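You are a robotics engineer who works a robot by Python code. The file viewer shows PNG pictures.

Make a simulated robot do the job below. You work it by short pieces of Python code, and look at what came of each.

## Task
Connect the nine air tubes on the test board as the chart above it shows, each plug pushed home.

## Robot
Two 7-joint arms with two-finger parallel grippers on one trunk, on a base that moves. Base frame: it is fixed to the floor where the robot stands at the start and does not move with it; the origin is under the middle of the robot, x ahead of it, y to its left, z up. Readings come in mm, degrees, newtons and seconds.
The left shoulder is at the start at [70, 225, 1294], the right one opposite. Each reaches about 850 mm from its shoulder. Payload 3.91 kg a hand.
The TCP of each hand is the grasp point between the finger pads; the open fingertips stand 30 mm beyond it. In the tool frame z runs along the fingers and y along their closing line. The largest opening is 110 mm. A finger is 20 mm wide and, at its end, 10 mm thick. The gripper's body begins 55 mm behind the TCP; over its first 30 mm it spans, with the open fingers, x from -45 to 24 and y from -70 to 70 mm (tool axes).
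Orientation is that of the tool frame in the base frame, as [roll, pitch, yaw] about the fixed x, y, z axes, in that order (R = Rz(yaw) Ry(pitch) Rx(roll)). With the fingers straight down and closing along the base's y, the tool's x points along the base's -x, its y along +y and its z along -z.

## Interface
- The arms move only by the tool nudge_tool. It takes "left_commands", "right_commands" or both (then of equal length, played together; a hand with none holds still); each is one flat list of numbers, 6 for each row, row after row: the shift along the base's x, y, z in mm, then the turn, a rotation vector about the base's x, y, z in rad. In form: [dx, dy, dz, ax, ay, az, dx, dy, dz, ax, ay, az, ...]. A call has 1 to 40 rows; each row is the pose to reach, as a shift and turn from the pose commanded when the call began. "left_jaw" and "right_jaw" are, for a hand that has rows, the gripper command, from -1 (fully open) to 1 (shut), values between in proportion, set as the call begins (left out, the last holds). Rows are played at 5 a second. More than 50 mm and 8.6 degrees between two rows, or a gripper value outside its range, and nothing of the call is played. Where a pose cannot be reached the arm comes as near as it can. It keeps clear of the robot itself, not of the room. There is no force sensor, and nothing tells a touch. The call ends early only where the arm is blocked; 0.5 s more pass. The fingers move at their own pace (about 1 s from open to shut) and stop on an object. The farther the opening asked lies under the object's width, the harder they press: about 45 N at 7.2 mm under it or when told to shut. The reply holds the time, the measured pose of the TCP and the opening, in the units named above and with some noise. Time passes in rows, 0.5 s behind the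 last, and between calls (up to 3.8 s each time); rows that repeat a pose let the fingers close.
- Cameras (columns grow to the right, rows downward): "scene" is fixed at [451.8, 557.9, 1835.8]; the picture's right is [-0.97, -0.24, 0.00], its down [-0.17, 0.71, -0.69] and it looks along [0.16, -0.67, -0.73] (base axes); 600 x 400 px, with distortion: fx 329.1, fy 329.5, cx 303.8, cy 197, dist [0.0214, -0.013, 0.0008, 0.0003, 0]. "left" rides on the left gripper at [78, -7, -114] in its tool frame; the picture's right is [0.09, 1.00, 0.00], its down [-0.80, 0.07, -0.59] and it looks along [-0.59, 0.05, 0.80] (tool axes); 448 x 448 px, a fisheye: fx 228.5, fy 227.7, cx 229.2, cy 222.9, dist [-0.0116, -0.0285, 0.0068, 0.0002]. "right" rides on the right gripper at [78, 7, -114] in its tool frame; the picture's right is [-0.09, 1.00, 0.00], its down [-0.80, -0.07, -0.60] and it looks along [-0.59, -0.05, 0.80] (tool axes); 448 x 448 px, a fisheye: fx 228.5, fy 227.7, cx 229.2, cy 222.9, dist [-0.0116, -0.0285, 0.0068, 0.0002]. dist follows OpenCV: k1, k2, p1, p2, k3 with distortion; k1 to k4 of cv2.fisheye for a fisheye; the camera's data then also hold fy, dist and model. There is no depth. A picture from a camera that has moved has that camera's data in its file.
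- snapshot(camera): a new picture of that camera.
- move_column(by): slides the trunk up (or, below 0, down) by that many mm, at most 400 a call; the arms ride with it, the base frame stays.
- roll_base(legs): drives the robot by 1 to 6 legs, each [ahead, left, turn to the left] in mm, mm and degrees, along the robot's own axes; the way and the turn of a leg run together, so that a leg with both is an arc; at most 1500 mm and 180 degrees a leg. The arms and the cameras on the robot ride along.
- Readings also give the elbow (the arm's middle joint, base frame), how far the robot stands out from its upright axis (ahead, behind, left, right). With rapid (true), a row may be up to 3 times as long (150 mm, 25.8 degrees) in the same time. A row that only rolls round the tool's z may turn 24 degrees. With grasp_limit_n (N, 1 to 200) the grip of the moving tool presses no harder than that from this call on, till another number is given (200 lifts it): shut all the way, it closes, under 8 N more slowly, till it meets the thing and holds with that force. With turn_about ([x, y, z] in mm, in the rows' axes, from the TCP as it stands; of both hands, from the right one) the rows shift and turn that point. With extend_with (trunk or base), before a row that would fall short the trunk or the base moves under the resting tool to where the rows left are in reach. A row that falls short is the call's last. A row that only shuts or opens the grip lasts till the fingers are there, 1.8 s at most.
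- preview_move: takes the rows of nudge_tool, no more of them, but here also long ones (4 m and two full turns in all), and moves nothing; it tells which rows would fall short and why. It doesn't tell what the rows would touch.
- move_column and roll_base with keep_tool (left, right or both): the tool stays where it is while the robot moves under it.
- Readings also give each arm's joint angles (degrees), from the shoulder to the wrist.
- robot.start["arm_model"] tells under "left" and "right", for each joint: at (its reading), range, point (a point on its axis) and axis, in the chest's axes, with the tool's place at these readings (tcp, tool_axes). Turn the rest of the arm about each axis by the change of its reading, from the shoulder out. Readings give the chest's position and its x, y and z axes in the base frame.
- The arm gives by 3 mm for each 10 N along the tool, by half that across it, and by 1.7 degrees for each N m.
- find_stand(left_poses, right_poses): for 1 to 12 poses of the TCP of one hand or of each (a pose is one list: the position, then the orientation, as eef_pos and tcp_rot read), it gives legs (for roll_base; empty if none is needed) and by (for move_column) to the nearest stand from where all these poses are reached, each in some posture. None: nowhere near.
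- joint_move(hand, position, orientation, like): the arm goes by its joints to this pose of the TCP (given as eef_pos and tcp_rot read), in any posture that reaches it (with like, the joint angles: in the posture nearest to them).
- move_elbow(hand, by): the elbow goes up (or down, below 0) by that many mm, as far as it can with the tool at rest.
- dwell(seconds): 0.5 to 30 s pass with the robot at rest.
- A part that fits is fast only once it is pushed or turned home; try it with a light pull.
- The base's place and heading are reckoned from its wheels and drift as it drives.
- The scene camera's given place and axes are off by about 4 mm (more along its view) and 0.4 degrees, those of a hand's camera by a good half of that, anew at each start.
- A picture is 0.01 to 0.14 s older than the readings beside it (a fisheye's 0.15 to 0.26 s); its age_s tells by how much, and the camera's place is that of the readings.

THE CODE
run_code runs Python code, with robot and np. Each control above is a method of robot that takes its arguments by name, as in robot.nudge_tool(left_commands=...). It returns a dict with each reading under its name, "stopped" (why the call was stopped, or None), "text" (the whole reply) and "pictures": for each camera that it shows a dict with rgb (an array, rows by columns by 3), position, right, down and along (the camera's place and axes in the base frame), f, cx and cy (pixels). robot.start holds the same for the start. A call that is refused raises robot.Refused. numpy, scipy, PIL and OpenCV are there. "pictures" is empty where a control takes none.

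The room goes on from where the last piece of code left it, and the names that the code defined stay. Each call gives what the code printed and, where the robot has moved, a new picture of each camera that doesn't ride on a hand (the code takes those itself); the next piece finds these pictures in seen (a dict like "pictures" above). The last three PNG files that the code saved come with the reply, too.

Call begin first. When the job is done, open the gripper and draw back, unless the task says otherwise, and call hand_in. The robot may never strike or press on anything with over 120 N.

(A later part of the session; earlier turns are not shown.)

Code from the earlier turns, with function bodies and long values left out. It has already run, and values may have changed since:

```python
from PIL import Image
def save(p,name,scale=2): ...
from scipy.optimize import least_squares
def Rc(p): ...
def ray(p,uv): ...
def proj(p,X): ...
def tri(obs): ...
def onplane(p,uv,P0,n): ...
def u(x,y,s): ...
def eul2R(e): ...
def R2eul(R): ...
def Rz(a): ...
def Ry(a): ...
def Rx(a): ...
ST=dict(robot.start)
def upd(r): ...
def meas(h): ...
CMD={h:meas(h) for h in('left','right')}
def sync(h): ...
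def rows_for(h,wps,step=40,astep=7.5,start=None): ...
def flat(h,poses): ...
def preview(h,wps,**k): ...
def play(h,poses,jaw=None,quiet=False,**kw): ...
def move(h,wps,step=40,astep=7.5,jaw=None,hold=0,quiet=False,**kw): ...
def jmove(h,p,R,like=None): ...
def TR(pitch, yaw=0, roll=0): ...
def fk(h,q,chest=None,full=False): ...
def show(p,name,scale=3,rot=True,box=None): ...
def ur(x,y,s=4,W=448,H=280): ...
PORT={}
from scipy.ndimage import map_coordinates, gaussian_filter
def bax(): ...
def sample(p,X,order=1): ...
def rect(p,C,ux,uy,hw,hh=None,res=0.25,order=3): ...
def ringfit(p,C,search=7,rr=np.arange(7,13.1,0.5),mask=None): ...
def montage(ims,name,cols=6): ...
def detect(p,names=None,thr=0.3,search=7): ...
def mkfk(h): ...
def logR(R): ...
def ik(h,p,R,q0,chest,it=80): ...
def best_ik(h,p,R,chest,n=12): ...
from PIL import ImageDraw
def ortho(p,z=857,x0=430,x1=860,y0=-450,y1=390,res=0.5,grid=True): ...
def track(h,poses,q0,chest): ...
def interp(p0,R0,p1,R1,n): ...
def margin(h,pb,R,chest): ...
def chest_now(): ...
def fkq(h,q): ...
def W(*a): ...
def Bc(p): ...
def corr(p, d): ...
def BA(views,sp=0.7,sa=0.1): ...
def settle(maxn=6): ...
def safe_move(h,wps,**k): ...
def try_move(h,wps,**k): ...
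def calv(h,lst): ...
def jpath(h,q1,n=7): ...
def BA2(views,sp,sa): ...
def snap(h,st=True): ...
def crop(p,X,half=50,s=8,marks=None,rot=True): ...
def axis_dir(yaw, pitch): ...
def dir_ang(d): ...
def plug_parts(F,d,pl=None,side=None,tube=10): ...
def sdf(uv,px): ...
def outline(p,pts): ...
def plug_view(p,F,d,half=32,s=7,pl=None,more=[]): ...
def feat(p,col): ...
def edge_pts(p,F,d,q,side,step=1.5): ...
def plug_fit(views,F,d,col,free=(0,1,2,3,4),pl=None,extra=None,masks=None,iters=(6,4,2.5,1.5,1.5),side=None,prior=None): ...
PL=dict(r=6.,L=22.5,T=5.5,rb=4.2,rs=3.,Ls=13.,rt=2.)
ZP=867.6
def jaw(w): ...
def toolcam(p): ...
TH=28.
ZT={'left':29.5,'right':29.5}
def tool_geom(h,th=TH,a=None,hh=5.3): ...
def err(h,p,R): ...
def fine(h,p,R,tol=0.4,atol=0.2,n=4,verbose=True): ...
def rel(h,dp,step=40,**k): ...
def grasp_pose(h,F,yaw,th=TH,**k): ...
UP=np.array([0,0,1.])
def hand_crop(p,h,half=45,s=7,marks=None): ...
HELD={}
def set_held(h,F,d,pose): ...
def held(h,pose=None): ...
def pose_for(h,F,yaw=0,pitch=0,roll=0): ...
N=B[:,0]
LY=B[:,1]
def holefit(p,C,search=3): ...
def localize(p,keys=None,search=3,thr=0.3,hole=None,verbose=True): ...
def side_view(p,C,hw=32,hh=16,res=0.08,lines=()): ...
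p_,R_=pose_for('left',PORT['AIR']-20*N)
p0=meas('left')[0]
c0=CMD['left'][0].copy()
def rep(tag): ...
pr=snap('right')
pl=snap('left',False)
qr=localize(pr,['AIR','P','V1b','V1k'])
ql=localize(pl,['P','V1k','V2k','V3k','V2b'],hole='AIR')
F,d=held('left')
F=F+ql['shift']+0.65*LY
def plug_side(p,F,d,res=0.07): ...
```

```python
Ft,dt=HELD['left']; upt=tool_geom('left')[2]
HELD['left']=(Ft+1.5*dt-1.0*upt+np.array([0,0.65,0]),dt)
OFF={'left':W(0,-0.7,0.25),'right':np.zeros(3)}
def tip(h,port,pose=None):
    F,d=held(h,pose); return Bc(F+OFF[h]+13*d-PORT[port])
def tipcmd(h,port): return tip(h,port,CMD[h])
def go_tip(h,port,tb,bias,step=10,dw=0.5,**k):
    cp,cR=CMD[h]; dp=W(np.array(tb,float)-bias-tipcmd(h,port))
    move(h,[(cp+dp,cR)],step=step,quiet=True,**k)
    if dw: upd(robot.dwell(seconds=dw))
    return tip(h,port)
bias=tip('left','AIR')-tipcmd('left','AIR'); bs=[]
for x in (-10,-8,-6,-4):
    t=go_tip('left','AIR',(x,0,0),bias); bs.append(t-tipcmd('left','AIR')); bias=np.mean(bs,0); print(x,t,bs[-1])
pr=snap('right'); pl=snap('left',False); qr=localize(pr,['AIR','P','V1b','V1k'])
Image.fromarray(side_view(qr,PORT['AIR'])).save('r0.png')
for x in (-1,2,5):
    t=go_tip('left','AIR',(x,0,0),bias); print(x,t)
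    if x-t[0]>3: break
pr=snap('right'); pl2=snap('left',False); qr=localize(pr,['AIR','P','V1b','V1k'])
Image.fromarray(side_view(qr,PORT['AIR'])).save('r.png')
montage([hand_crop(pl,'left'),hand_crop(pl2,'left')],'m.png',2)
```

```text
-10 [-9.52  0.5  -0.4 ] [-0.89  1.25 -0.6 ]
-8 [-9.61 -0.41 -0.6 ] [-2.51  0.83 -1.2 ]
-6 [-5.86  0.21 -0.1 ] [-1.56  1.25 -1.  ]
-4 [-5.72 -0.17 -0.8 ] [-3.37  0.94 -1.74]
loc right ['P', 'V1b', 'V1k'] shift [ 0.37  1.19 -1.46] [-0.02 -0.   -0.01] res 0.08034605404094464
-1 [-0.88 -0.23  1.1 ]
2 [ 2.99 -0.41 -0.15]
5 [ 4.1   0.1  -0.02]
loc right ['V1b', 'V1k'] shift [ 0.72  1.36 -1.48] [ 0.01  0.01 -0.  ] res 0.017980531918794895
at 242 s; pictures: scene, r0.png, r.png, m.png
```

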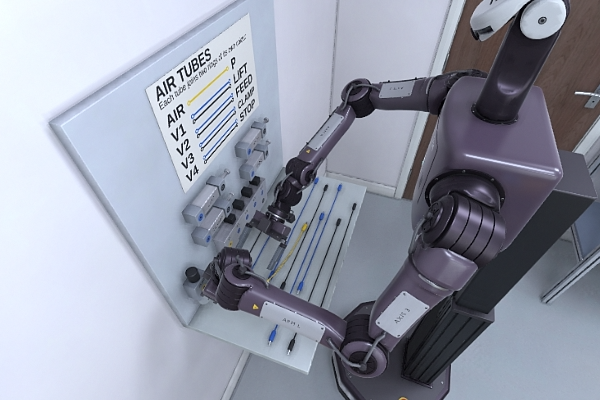

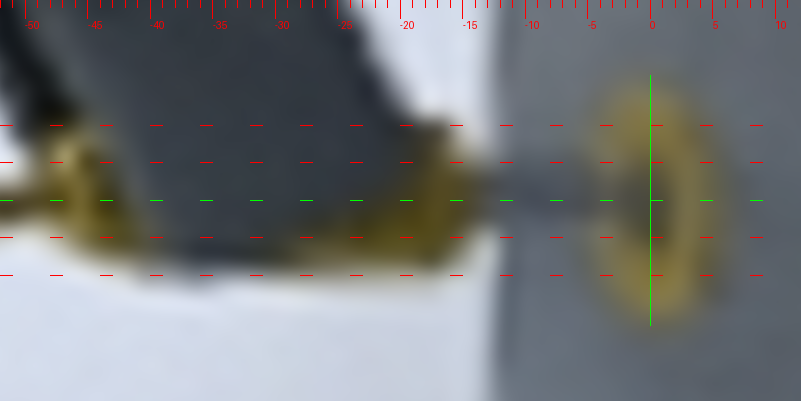

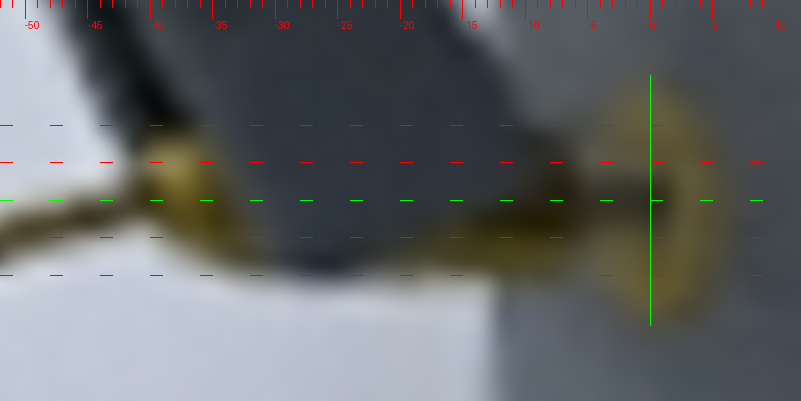

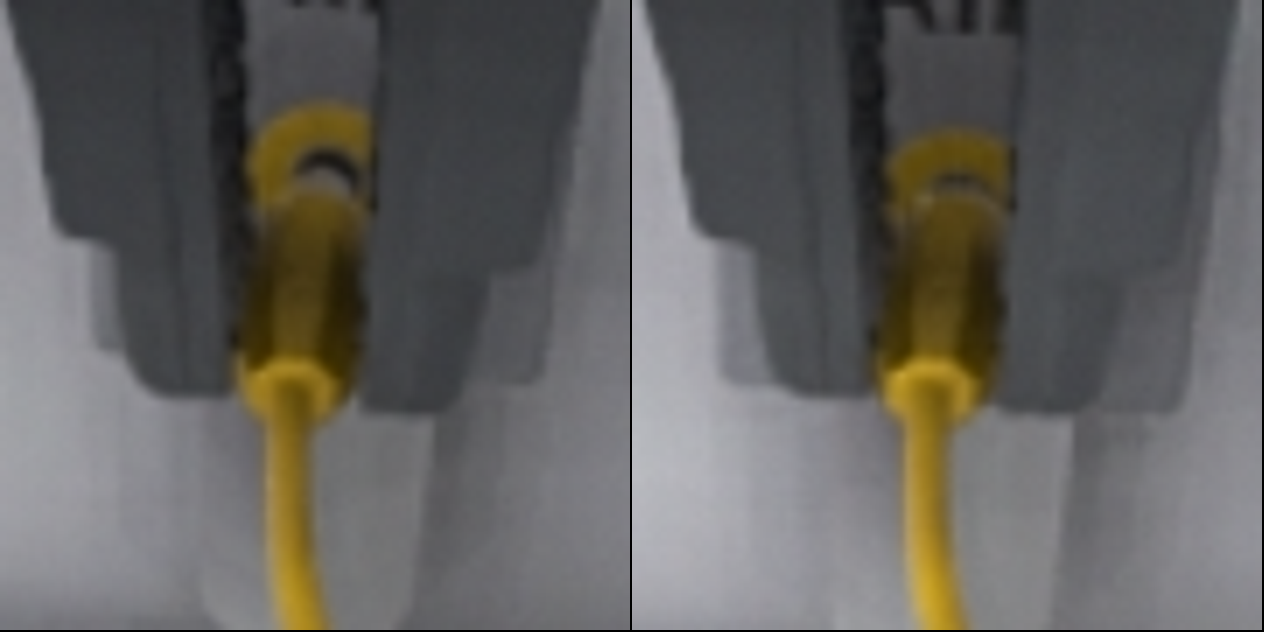

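```python
for x in (7,9,11,13,15,17,19):
    t=go_tip('left','AIR',(x,0,0),bias); print(x,t,dir_ang(held('left')[1]),ST['left_grip_width'])
    if x-t[0]>6: break
pr=snap('right'); pl2=snap('left',False); qr=localize(pr,['AIR','P','V1b','V1k'])
Image.fromarray(side_view(qr,PORT['AIR'])).save('r.png')
montage([hand_crop(pl,'left'),hand_crop(pl2,'left')],'m.png',2)
```

```text
7 [6.03 0.24 0.35] (np.float64(0.24001765477823706), np.float64(-0.3999636063094892)) 11.3
9 [6.38 0.36 0.28] (np.float64(0.2871199719339144), np.float64(-0.49999999999999456)) 11.3
11 [ 7.39 -0.5   0.33] (np.float64(0.13422465652078336), np.float64(-0.6999635049299346)) 11.3
13 [ 8.1   0.39 -0.17] (np.float64(0.13422465652078336), np.float64(-0.6999635049299346)) 11.3
15 [11.97 -0.15 -0.27] (np.float64(0.08711997193389491), np.float64(-0.7000000000000043)) 11.3
17 [12.26 -0.42 -0.15] (np.float64(0.03422573271036758), np.float64(-0.7999634711341422)) 11.3
19 [12.27 -0.44 -0.14] (np.float64(0.08133137931879844), np.float64(-0.7998538846497997)) 11.3
loc right ['V1b', 'V1k'] shift [-0.04  0.31 -0.45] [-0.    0.    0.01] res 0.015486519593395087
at 250 s; pictures: scene, r.png, m.png
```

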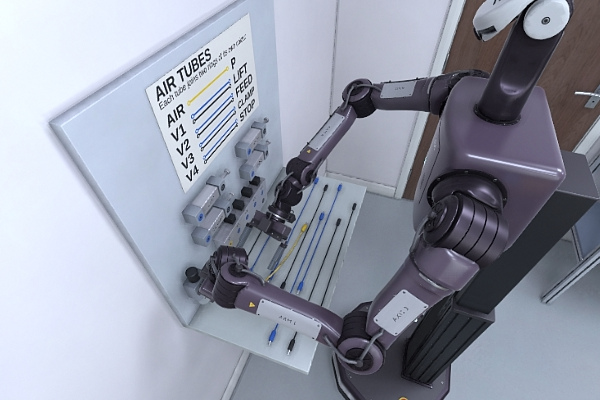

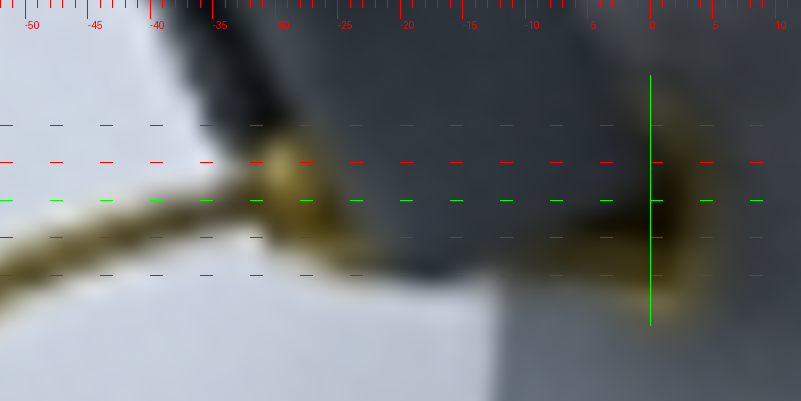

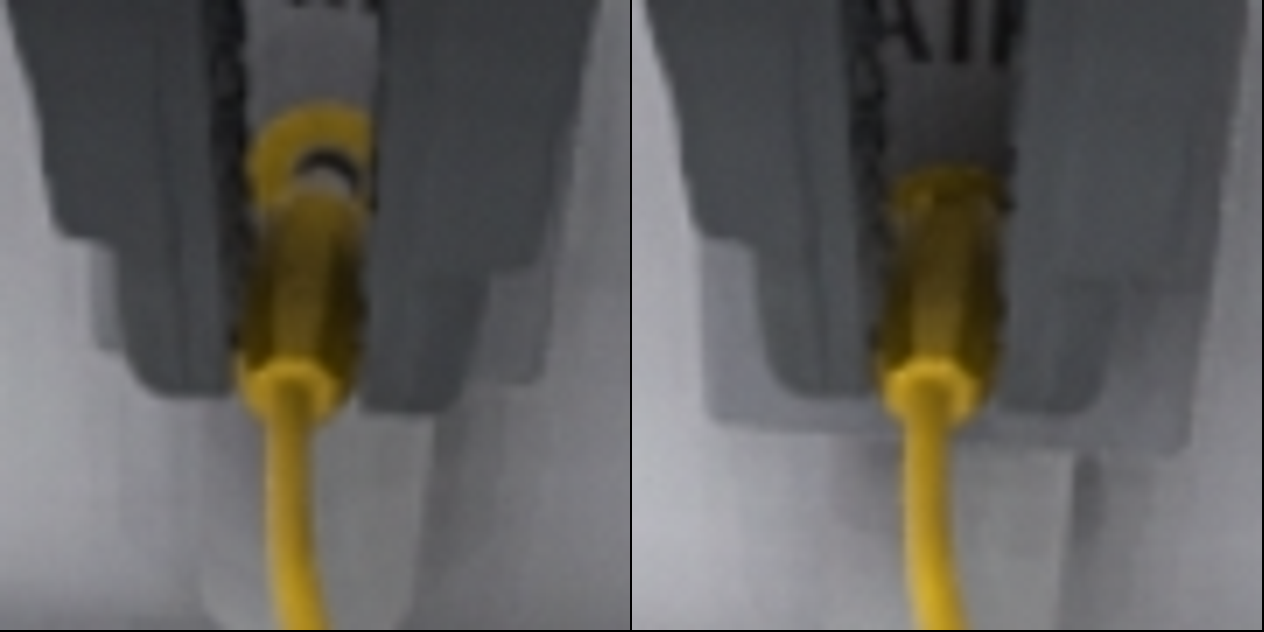

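```python
for x in (13,11,9.5):
    t=go_tip('left','AIR',(x,0,0),bias); print(x,t)
t=go_tip('left','AIR',(12.5,0,0),bias); print(t)
move('left',[CMD['left']],jaw=jaw(26),hold=4)
rel('left',-12*N+20*UP,step=10,quiet=True); rel('left',-40*N+40*UP,step=25)
pr=snap('right'); pl=snap('left',False); qr=localize(pr,['P','V1b','V1k'])
montage([side_view(qr,PORT['AIR']),plug_side(qr,PORT['AIR'],N)],'m.png',2)
show(pr,'r.png',box=(0,0,448,280),scale=3)
safe_move('right',[(W(620,-30,1090),TR(40,60)),(W(600,-120,1090),TR(10,10))])
pr=snap('right'); ortho(pr,z=ZP).save('o1.png')
```

```text
13 [12.3  -0.3  -0.12]
11 [12.24 -0.4  -0.1 ]
9.5 [12.28 -0.36  0.03]
[12.23 -0.45 -0.1 ]
left t 256.0 pos [ 795.8  181.7 1011.9] err [-3.25  1.66  0.37] aerr [-0.25  0.13  0.02] grip 26.2 q [17.5, 26.2, -4.0, 87.4, -58.5, -60.8, 65.0]
left t 258.1 pos [ 746.7  190.  1071.2] err [-0.68  4.08 -0.33] aerr [-0.3  -0.27 -0.08] grip 26.2 q [18.1, 36.6, -5.6, 101.9, -83.2, -55.5, 96.5]
loc right ['P', 'V1b', 'V1k'] shift [ 0.35 -0.78 -0.18] [-0.01 -0.   -0.02] res 0.08872705974232531
right t 262.7 pos [ 585.  -186.7 1091.2] err [2.4  0.32 1.2 ] aerr [-0.29 -0.02  0.14] grip 109.8 q [94.8, 34.4, -105.1, 116.7, -74.0, -11.7, 160.7]
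at 264 s; pictures: scene, m.png, r.png, o1.png
```

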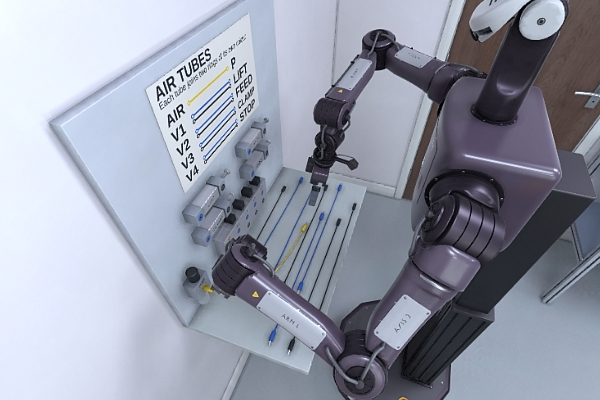

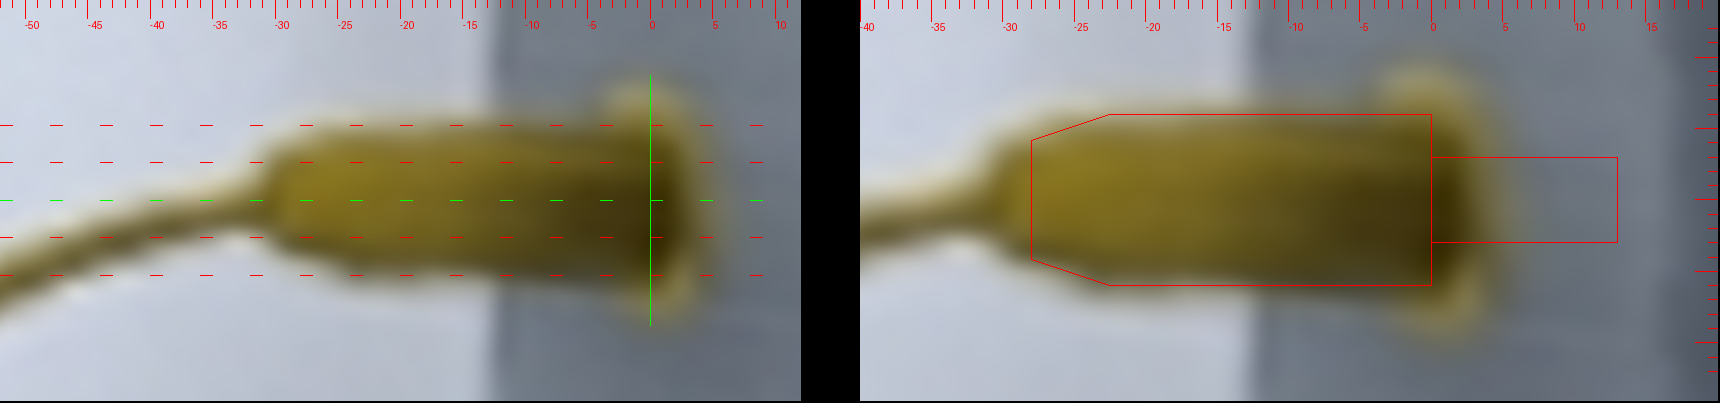

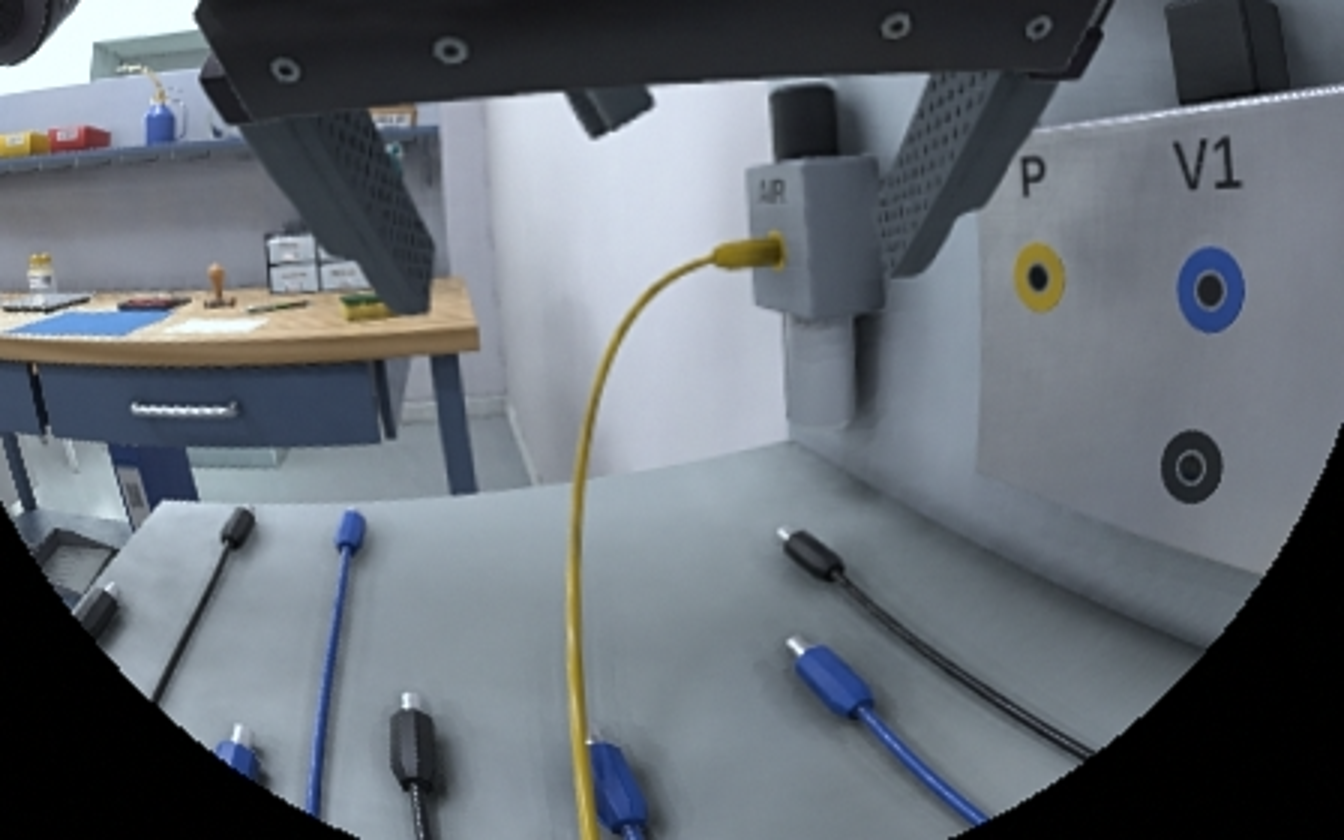

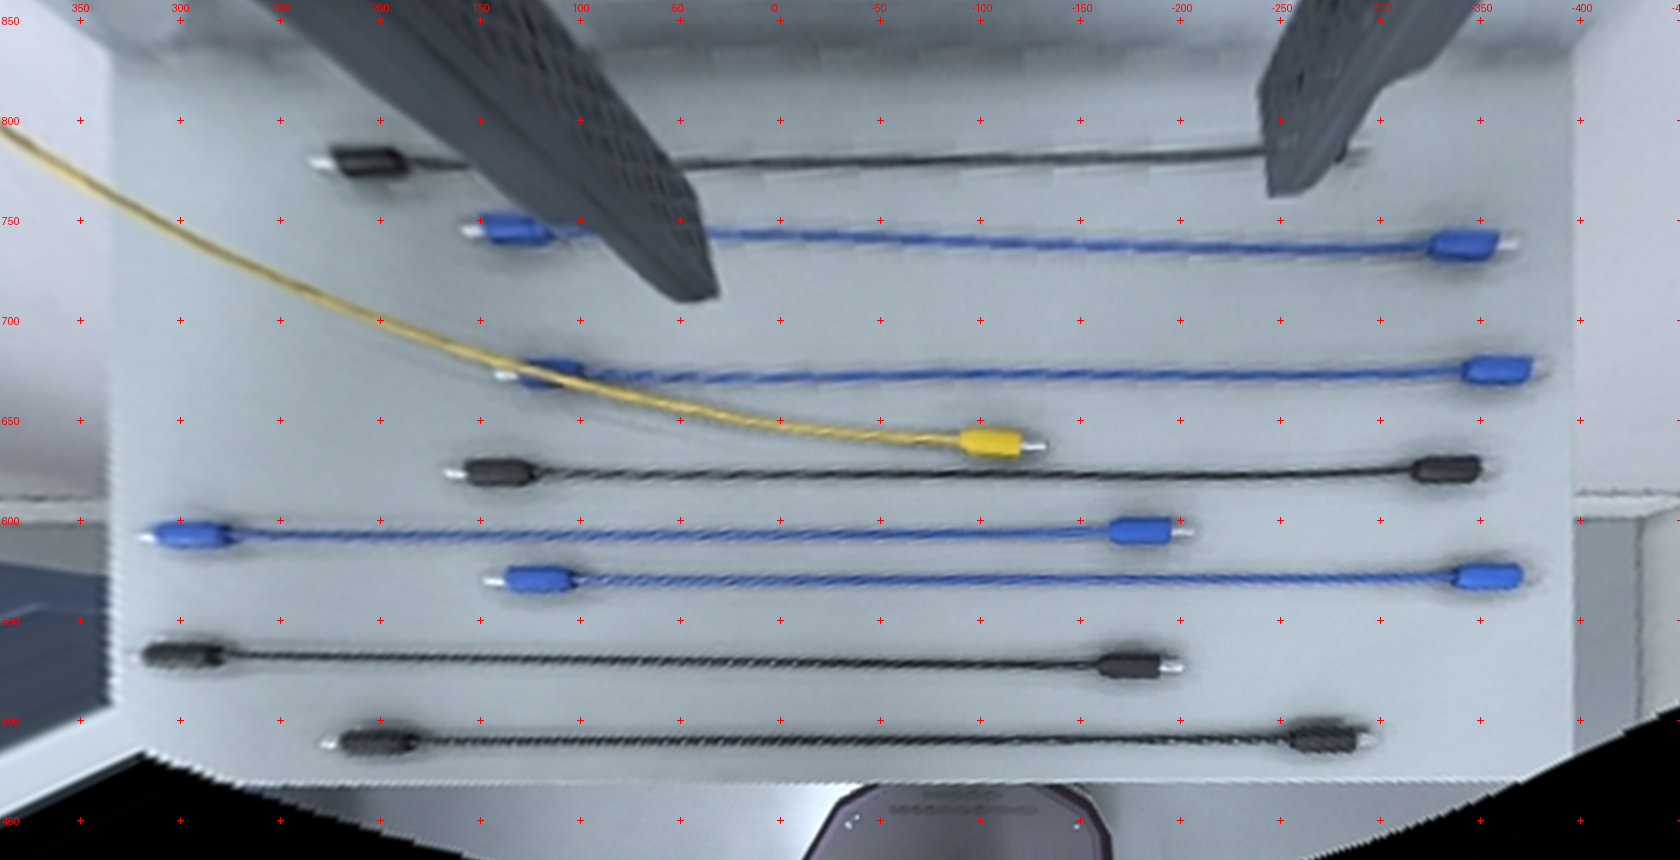

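```python
ZP=867.0
YOFF={'left':0.65,'right':1.2}
def gpose(h,F,yaw,th=TH,hh=6.1,a=None):
    R=TR(th,yaw); Ft=tool_geom(h,th,a=a,hh=hh)[0]+[0,YOFF[h],0]; return F-R@Ft,R
def corner_z(h,pose=None):
    tp,tR=pose or meas(h); return (tp+tR@[10,0,ZT[h]])[2]
TG={}
def hover(h,Fb,yaw,col,via=(),up=35,opening=24,pyaw=None,name='m.png',th=TH):
    F0=W(Fb[0],Fb[1],ZP); gp,gR=gpose(h,F0,yaw,th)
    safe_move(h,list(via)+[(gp+up*UP,gR)],jaw=jaw(opening),step=35)
    return look(h,F0,yaw if pyaw is None else pyaw,col,name)
def look(h,F0,yaw,col,name='m.png'):
    p=snap(h)
    F,d,y,e,q=plug_fit([p],F0,axis_dir(yaw,0),col,free=(0,1,3),iters=(8,6,4,2.5,1.5,1.5)); print('plug',y,round(e,2))
    TG[h]=dict(F=F,yaw=y[3],col=col,pic=p)
    big=np.array(Image.fromarray(p['rgb']).crop((44,0,404,240)).resize((900,600),Image.BICUBIC).rotate(180))
    montage([big,plug_view(p,F,d,37,8)],name,2)
    return p
safe_move('left',[(W(680,330,1120),TR(30,0))],quiet=True)
p=hover('right',(639,-120),-93,'y',via=[(W(620,-120,1020),TR(20,-40))])
```

```text
PREVIEW right hand would fall short: row 3, 4, 5, 6, 7, 8, 9, 10, 11, 12, 13, 14, 15 (row 3: joint 5, 7 at its end (1 is at the shoulder); short by 10.0 mm and 7.0 degrees; another posture of the arm reaches the last pose; with extend_with the robot looks for a place from which the rows are in reach)
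Traceback (most recent call last):
  File "code41", line 21, in <module>
    p=hover('right',(639,-120),-93,'y',via=[(W(620,-120,1020),TR(20,-40))])
  File "code41", line 11, in hover
    safe_move(h,list(via)+[(gp+up*UP,gR)],jaw=jaw(opening),step=35)
    ~~~~~~~~~^^^^^^^^^^^^^^^^^^^^^^^^^^^^^^^^^^^^^^^^^^^^^^^^^^^^^^
  File "code22", line 13, in safe_move
    if 'every row' not in t: print('PREVIEW',t); raise RuntimeError('unreachable')
                                                 ^^^^^^^^^^^^^^^^^^^^^^^^^^^^^^^^^
RuntimeError: unreachable
at 265 s; pictures: scene
```

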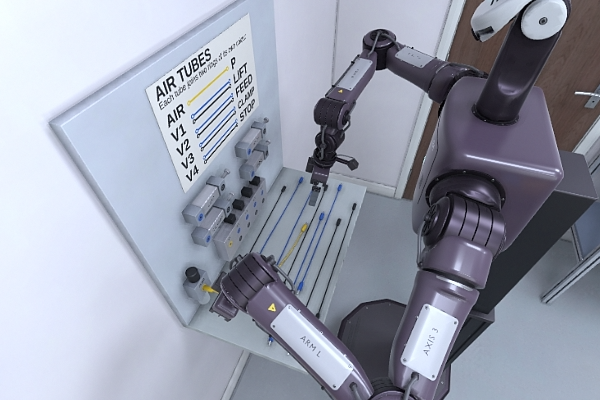

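```python
print(ST['right_elbow'])
r=upd(robot.move_elbow(hand='right',by=-250)); print(r['stopped'],ST['right_joint angles'],ST['right_elbow'],Bc(meas('right')[0]-CMD['right'][0]))
gp,gR=gpose('right',W(639,-120,ZP),-93)
print(preview('right',[(W(620,-120,1020),TR(20,-40)),(gp+35*UP,gR)]))
print(margin('right',Bc(gp),gR,chest_now()))
```

```text
[455.8, -456.9, 1418.2]
None [82.9, 35.9, -92.1, 115.0, -83.0, -17.3, 157.7] [451.8, -460.9, 1373.0] [2.29 0.18 0.5 ]
right hand would fall short: row 3, 4, 5, 6, 7, 8, 9, 10, 11, 12, 13, 14, 15 (row 3: joint 5, 7 at its end (1 is at the shoulder); short by 10.0 mm and 7.0 degrees; another posture of the arm reaches the last pose; with extend_with the robot looks for a place from which the rows are in reach)
(np.float64(13.561652318087809), array([  23.33,    1.73,  -47.23,   66.12,   -8.87, -101.44,  142.89]), array([ 353.11, -283.21, 1134.16]))
at 266 s; pictures: scene
```

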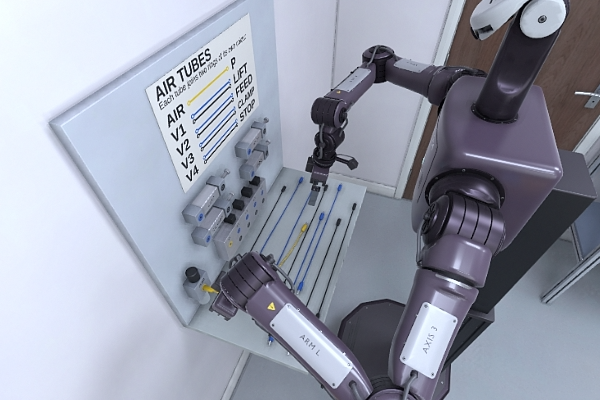

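```python
gp,gR=gpose('left',W(639,-120,ZP),-93)
print(margin('left',Bc(gp),gR,chest_now()),ST['left_joint angles'])
print(preview('left',[(W(650,150,1080),TR(30,-40)),(gp+35*UP,gR)]))
print(preview('right',[(W(660,-330,1050),TR(35,20))]))
```

```text
(np.float64(35.45225813321059), array([ 58.8 ,  12.45, -97.2 ,  65.91, -43.75,  -2.16,  43.34]), array([ 532.34,  188.71, 1247.67])) [9.9, 61.5, -2.9, 113.7, -77.4, -34.3, 105.4]
every row is in reach
every row is in reach
at 266 s; pictures: scene
```

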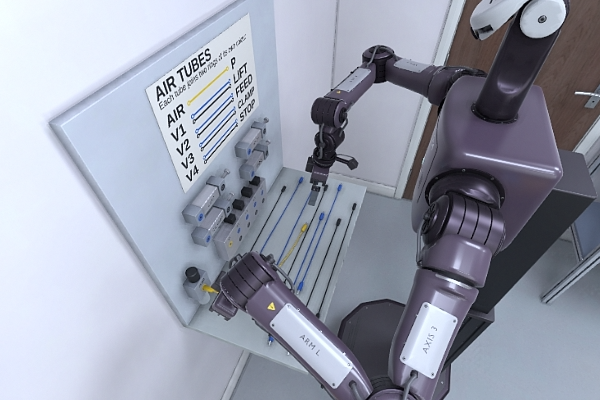

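```python
safe_move('right',[(W(660,-340,1050),TR(35,20))])
p=hover('left',(639,-120),-93,'y',via=[(W(650,150,1080),TR(30,-40))])
```

```text
right t 267.9 pos [ 617.2 -415.7 1050.9] err [-0.16 -3.31  0.9 ] aerr [-0.06 -0.12  0.03] grip 109.8 q [69.5, 83.9, -96.9, 115.3, -29.5, -15.7, 88.8]
left t 272.1 pos [ 623.2 -162.9  925.7] err [-1.74  3.09 -0.94] aerr [-0.37  0.24 -0.21] grip 24.3 q [40.1, 12.6, -60.0, 69.3, -63.3, -24.8, 25.0]
plug [ 637.13 -120.98  867.    -93.89    0.  ] 0.3
at 273 s; pictures: scene, m.png
```

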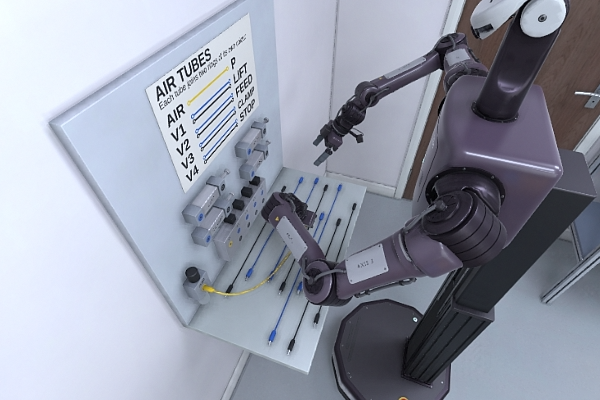

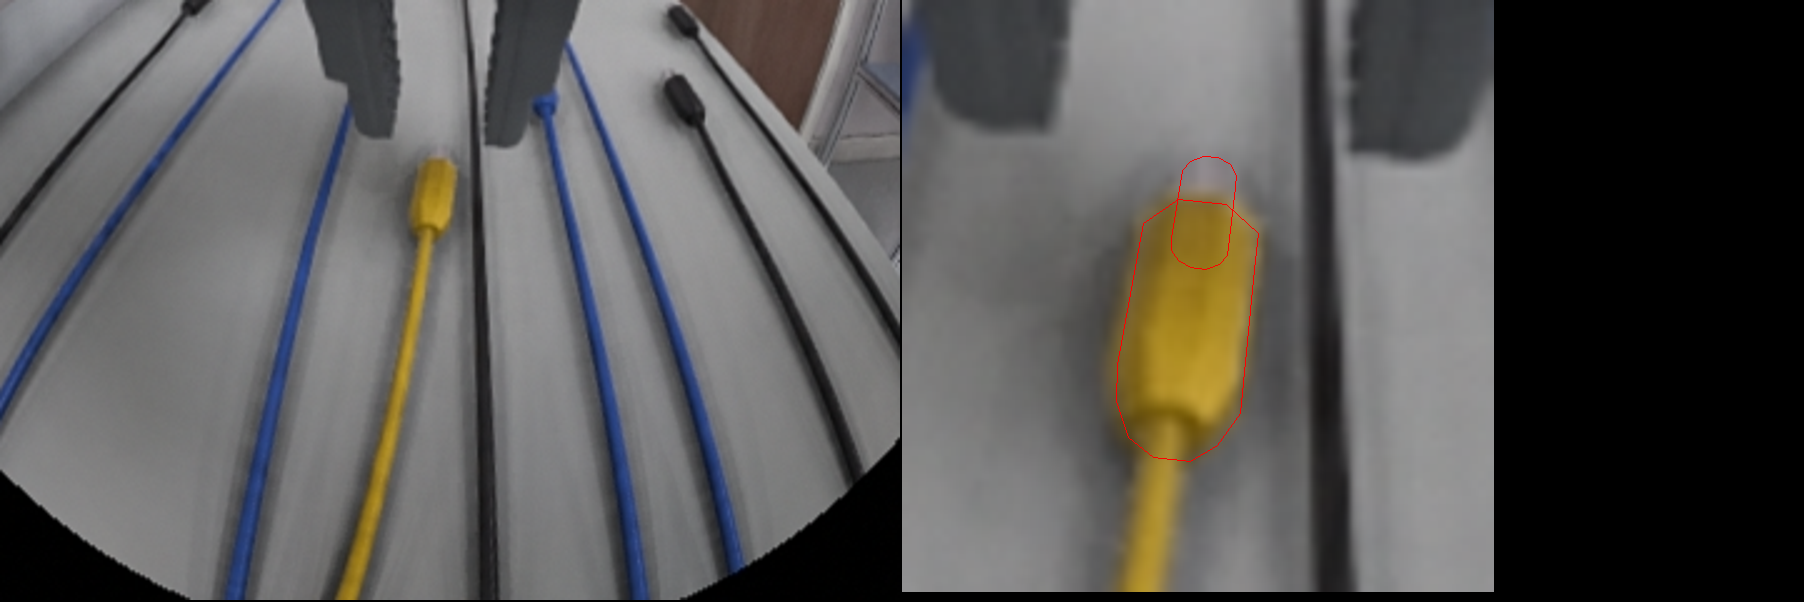

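```python
def goto_meas(h,p,R,step=15,dw=0.5):
    # one move that allows for the present offset between command and reading
    e=CMD[h][0]-meas(h)[0]
    move(h,[(np.array(p)+e,R)],step=step,quiet=True)
    if dw: upd(robot.dwell(seconds=dw))
    return Bc(meas(h)[0]-p)
F=TG['left']['F']; gp,gR=gpose('left',F,-90)
print(goto_meas('left',gp+12*UP,gR)); print(goto_meas('left',gp+5.3*UP,gR))
rel('left',18*N,step=4); rel('left',-4*N,quiet=True); rel('left',22*UP,quiet=True)
p=look('left',F+12*N,-90,'y')
```

```text
[ 1.17 -2.69 -0.64]
[-0.02  0.7   1.06]
left t 277.3 pos [ 637.7 -167.6  898. ] err [-2.81  1.22 -0.53] aerr [-0.    0.   -0.21] grip 24.3 q [40.0, 10.2, -61.0, 62.2, -58.1, -23.9, 21.7]
plug [ 644.46 -118.04  867.    -94.53    0.  ] 0.23
at 279 s; pictures: scene, m.png
```

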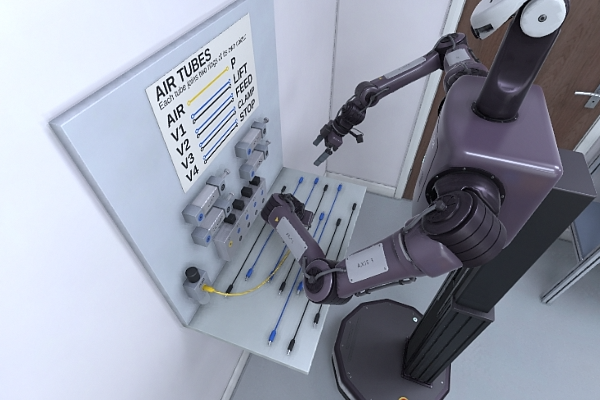

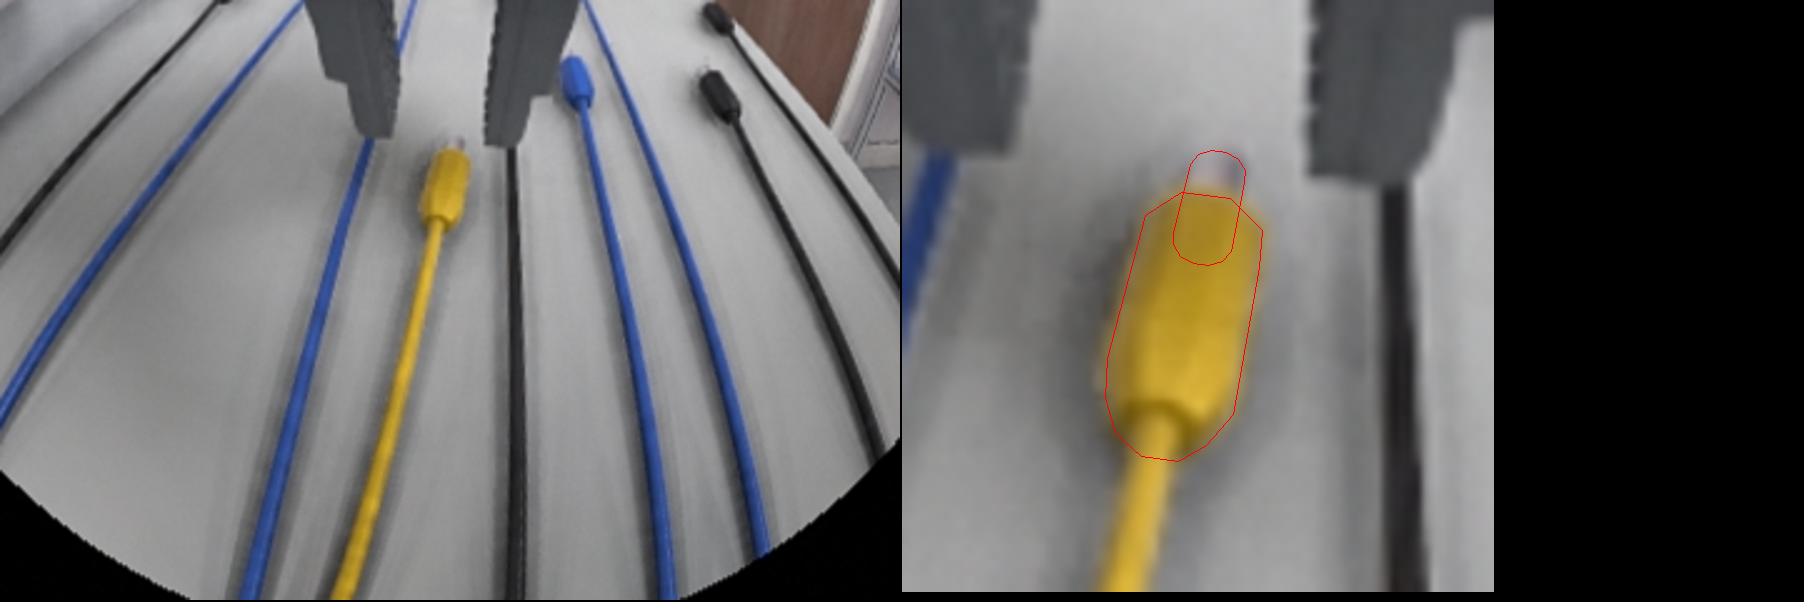

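```python
ZC={'left':859.7,'right':860.0}   # reading of the finger corner's height at the touch
def descend(h,yaw=None,shift=(0,0),opening=None,th=TH,over=2.2):
    T=TG[h]; yaw=T['yaw'] if yaw is None else yaw; T['gyaw']=yaw; T['th']=th
    gp,gR=gpose(h,T['F']+W(shift[0],shift[1],0),yaw,th); gp=gp+UP*(ZC[h]-corner_z(h,(gp,gR)))
    if opening: move(h,[CMD[h]],jaw=jaw(opening),hold=2,quiet=True)
    es=[]
    for up in (18,12,8):
        e=np.mean(es[-2:],0) if es else CMD[h][0]-meas(h)[0]
        move(h,[(gp+up*UP+e,gR)],step=12,quiet=True); upd(robot.dwell(seconds=0.5)); es.append(CMD[h][0]-meas(h)[0])
    e=np.mean(es,0); zs=[]
    for up in (1,-0.8,-over):
        move(h,[(gp+up*UP+e,gR)],step=5,quiet=True); upd(robot.dwell(seconds=0.5)); zs.append(corner_z(h))
    if zs[-2]-zs[-1]>0.45 or zs[-1]<ZC[h]-over+0.8:
        rel(h,-1.3*UP,quiet=True); upd(robot.dwell(seconds=0.5)); zs.append(corner_z(h))
    print('corner z',np.array(zs),'xy err',Bc(meas(h)[0]-gp)[:2])
    p=snap(h,False); F0=T['F'].copy(); F0[2]=zs[-1]+6.2
    d0=axis_dir(T['yaw'],0); ray_=T['F']-T['pic']['position']; F0=T['F']+ray_*(F0[2]-T['F'][2])/ray_[2]
    F,d,y,e,q=plug_fit([p],F0,d0,T['col'],free=(0,1,3),iters=(3,2.5,1.5,1.5),prior=[.3,.3,0,.3,0])
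    tp,tR=meas(h); Ft=tR.T@(F-tp); g=tool_geom(h,th); c=np.array([10,0,ZT[h]])
    a=(Ft-c)@g[1]; print('plug',y,'in tool: a',round(a,1),'y',round(Ft[1],1),'h',round((Ft-c)@g[2],1))
    T.update(a=a,pic0=p,F1=F,d1=d,zs=zs)
    return zs
def close(h,lift=25,name='m.png',check=True):
    T=TG[h]
    move(h,[CMD[h]],jaw=1,hold=5,quiet=True); w=ST[h+'_grip_width']; print('grip',w)
    tp,tR=meas(h); p1=snap(h,False)
    dt=tR.T@axis_dir(T['gyaw'],0); dt[1]=0; dt/=np.linalg.norm(dt); upt=np.cross(dt,[0,1.,0]); upt*=np.sign(upt@tool_geom(h)[2])
    HELD[h]=(np.array([10,YOFF[h],ZT[h]])+T['a']*dt+HH[h]*upt,dt)
    if check and not 10.3<w<12.6:
        montage([plug_view(T['pic0'],T['F1'],T['d1'],37,8),hand_crop(p1,h,37,8)],name,2); raise RuntimeError('bad grip')
    rel(h,lift*UP,step=10,quiet=True); p2=snap(h); print('grip',ST[h+'_grip_width'])
    montage([plug_view(T['pic0'],T['F1'],T['d1'],37,8),plug_view(p1,*held(h,p1['tcp']),37,8),plug_view(p2,*held(h),37,8)],name,3)
HH={'left':6.2,'right':6.2}
descend('left',yaw=-92,shift=(2.5,0),opening=21)
Image.fromarray(plug_view(TG['left']['pic0'],TG['left']['F1'],TG['left']['d1'],50,8)).save('m.png')
```

```text
corner z [858.89 858.89 858.9 ] xy err [ 1.08 -1.8 ]
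plug [ 644.99 -123.01  865.1   -94.22    0.  ] in tool: a 23.7 y -2.1 h 6.0
at 287 s; pictures: scene, m.png
```

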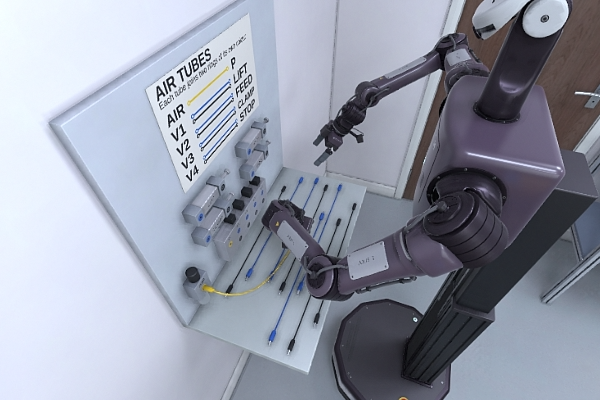

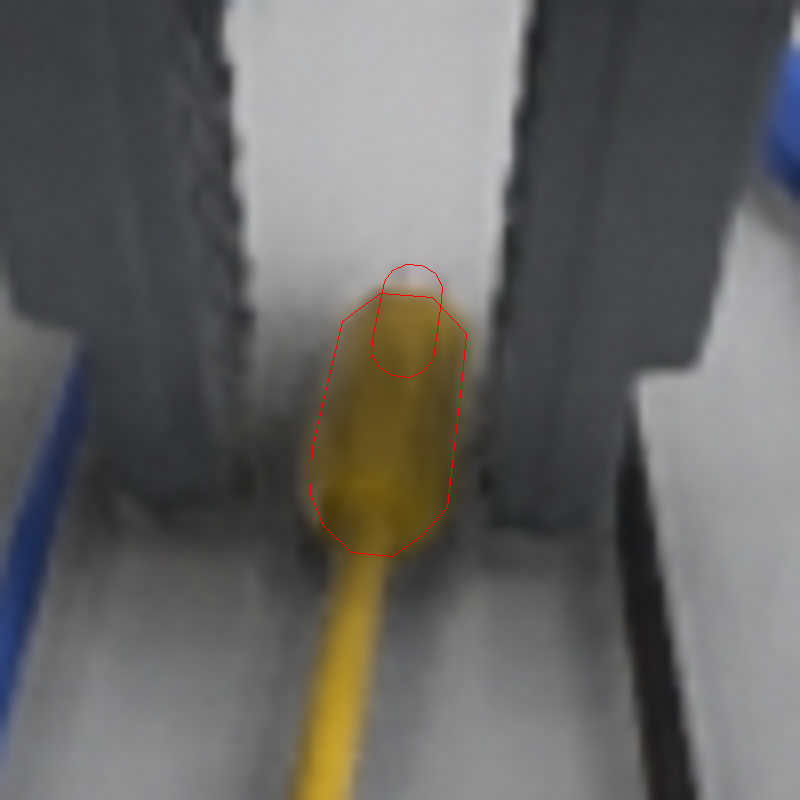

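```python
ZC={'left':859.2,'right':859.5}; ZP=866.0
rel('left',1.8*UP,quiet=True); upd(robot.dwell(seconds=0.5)); print(corner_z('left'))
close('left')
print(HELD['left'])
```

```text
858.8941645332732
grip 11.5
grip 11.5
(array([-13.82,   0.65,  35.33]), array([-0.88,  0.  ,  0.48]))
at 292 s; pictures: scene, m.png
```

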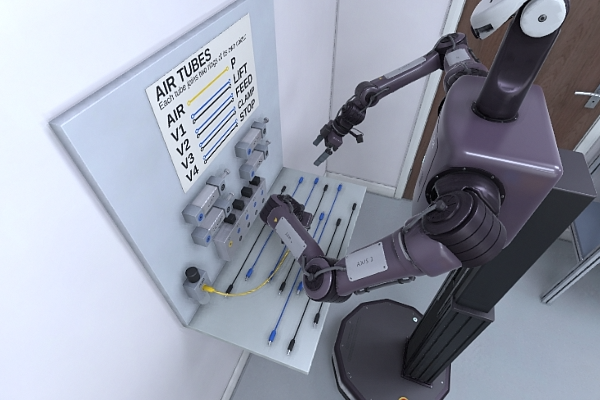

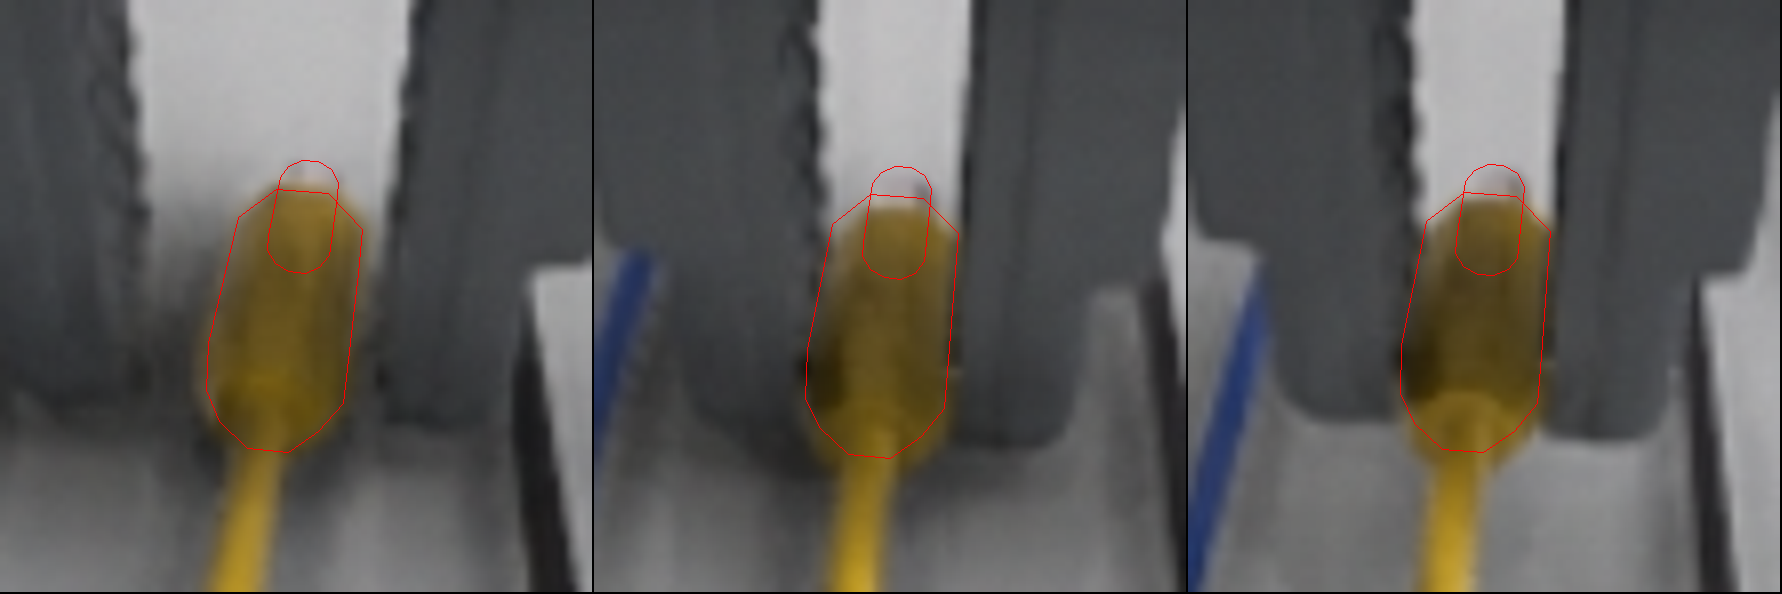

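```python
def refit_held(h,p,col):
    F,d=held(h,p['tcp']); best=[]
    yt=p['tcp'][1][:,1]
    for it in range(3):
        E=edge_pts(p,F,d,PL,yt,step=.7); c=np.array([o[3] for o in E]); n=np.array([o[4] for o in E])
        v=proj(p,F-14*d+d)-proj(p,F-14*d); k=np.abs(n@v)/np.linalg.norm(v)>0.6; c=c[k]; n=n[k]
        sc=[]; aa=np.arange(-6,6.01,.2)
        for a_ in aa:
            q=c+a_*v; f=feat(p,col); g=lambda z:map_coordinates(f,[z[:,1],z[:,0]],order=1)
            sc.append(np.mean(g(q-.7*n)-g(q+.7*n)))
        da=aa[int(np.argmax(sc))]; F=F+da*d; best.append(da)
        if abs(da)<.3: break
    da=sum(best); HELD[h]=(HELD[h][0]+da*HELD[h][1],HELD[h][1]); print('axial refit',round(da,1),'a',round((HELD[h][0]-[10,0,ZT[h]])@HELD[h][1],1))
FREE=set(PORT)-{'AIR'}
def approach(h,port,via=(),so=40,step=30):
    OFF[h]=np.zeros(3)
    safe_move(h,list(via)+[pose_for(h,PORT[port]-so*N)],step=step,astep=6.5)
def locate(h,port,col,obs=None,refit=True,name='m.png'):
    p=snap(h)
    if refit: refit_held(h,p,col)
    q=localize(p,[k for k in FREE if k!=port],hole=port)
    F,d=held(h); F2=q['position']+q['dR']@(F-p['position']); OFF[h]=F2-F
    print('OFF',Bc(OFF[h]),'tip',tip(h,port),dir_ang(d))
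    ims=[plug_view(q,F2,d,45,6,more=[[PORT[port]]])]
    if obs:
        po=snap(obs,False); qo=localize(po,list(FREE)); ims.append(plug_side(qo,F2,d))
        show(po,'o.png',box=(0,0,448,280),scale=3)
    montage(ims,name,2); return p
approach('left','P',via=[pose_for('left',W(660,-60,960),-80),pose_for('left',W(720,60,985),-35)])
safe_move('right',[(W(660,-120,1040),TR(50,60)),(W(700,-20,1015),TR(55,75))])
p=locate('left','P','y',obs='right')
```

```text
left t 295.3 pos [ 739.7   32.5 1009.6] err [-1.54  1.27 -0.1 ] aerr [-0.09  0.01 -0.06] grip 11.5 q [26.7, 28.9, -35.6, 95.8, -59.5, -64.3, 97.1]
right t 298.1 pos [ 694.8 -100.8 1013.4] err [ 1.54 -1.84 -1.6 ] aerr [-0.09  0.04  0.09] grip 109.8 q [67.7, 39.0, -103.4, 89.2, -13.9, 11.1, 59.9]
axial refit 0.4 a 24.1
loc left ['V1k', 'V4k', 'V2b', 'V2k', 'V1b', 'V3k'] shift [-0.45  0.43 -0.96] [ 0.01 -0.01  0.08] res 0.055397692829160405
OFF [-0.46  0.43 -0.99] tip [-28.7    2.22  -0.83] (np.float64(-0.25556533314281915), np.float64(0.10069162487238371))
loc right ['V2k', 'V1b', 'V3k', 'V3b'] shift [ 0.12  0.14 -0.7 ] [-0.13  0.04 -0.02] res 0.23261015813500308
at 299 s; pictures: scene, o.png, m.png
```

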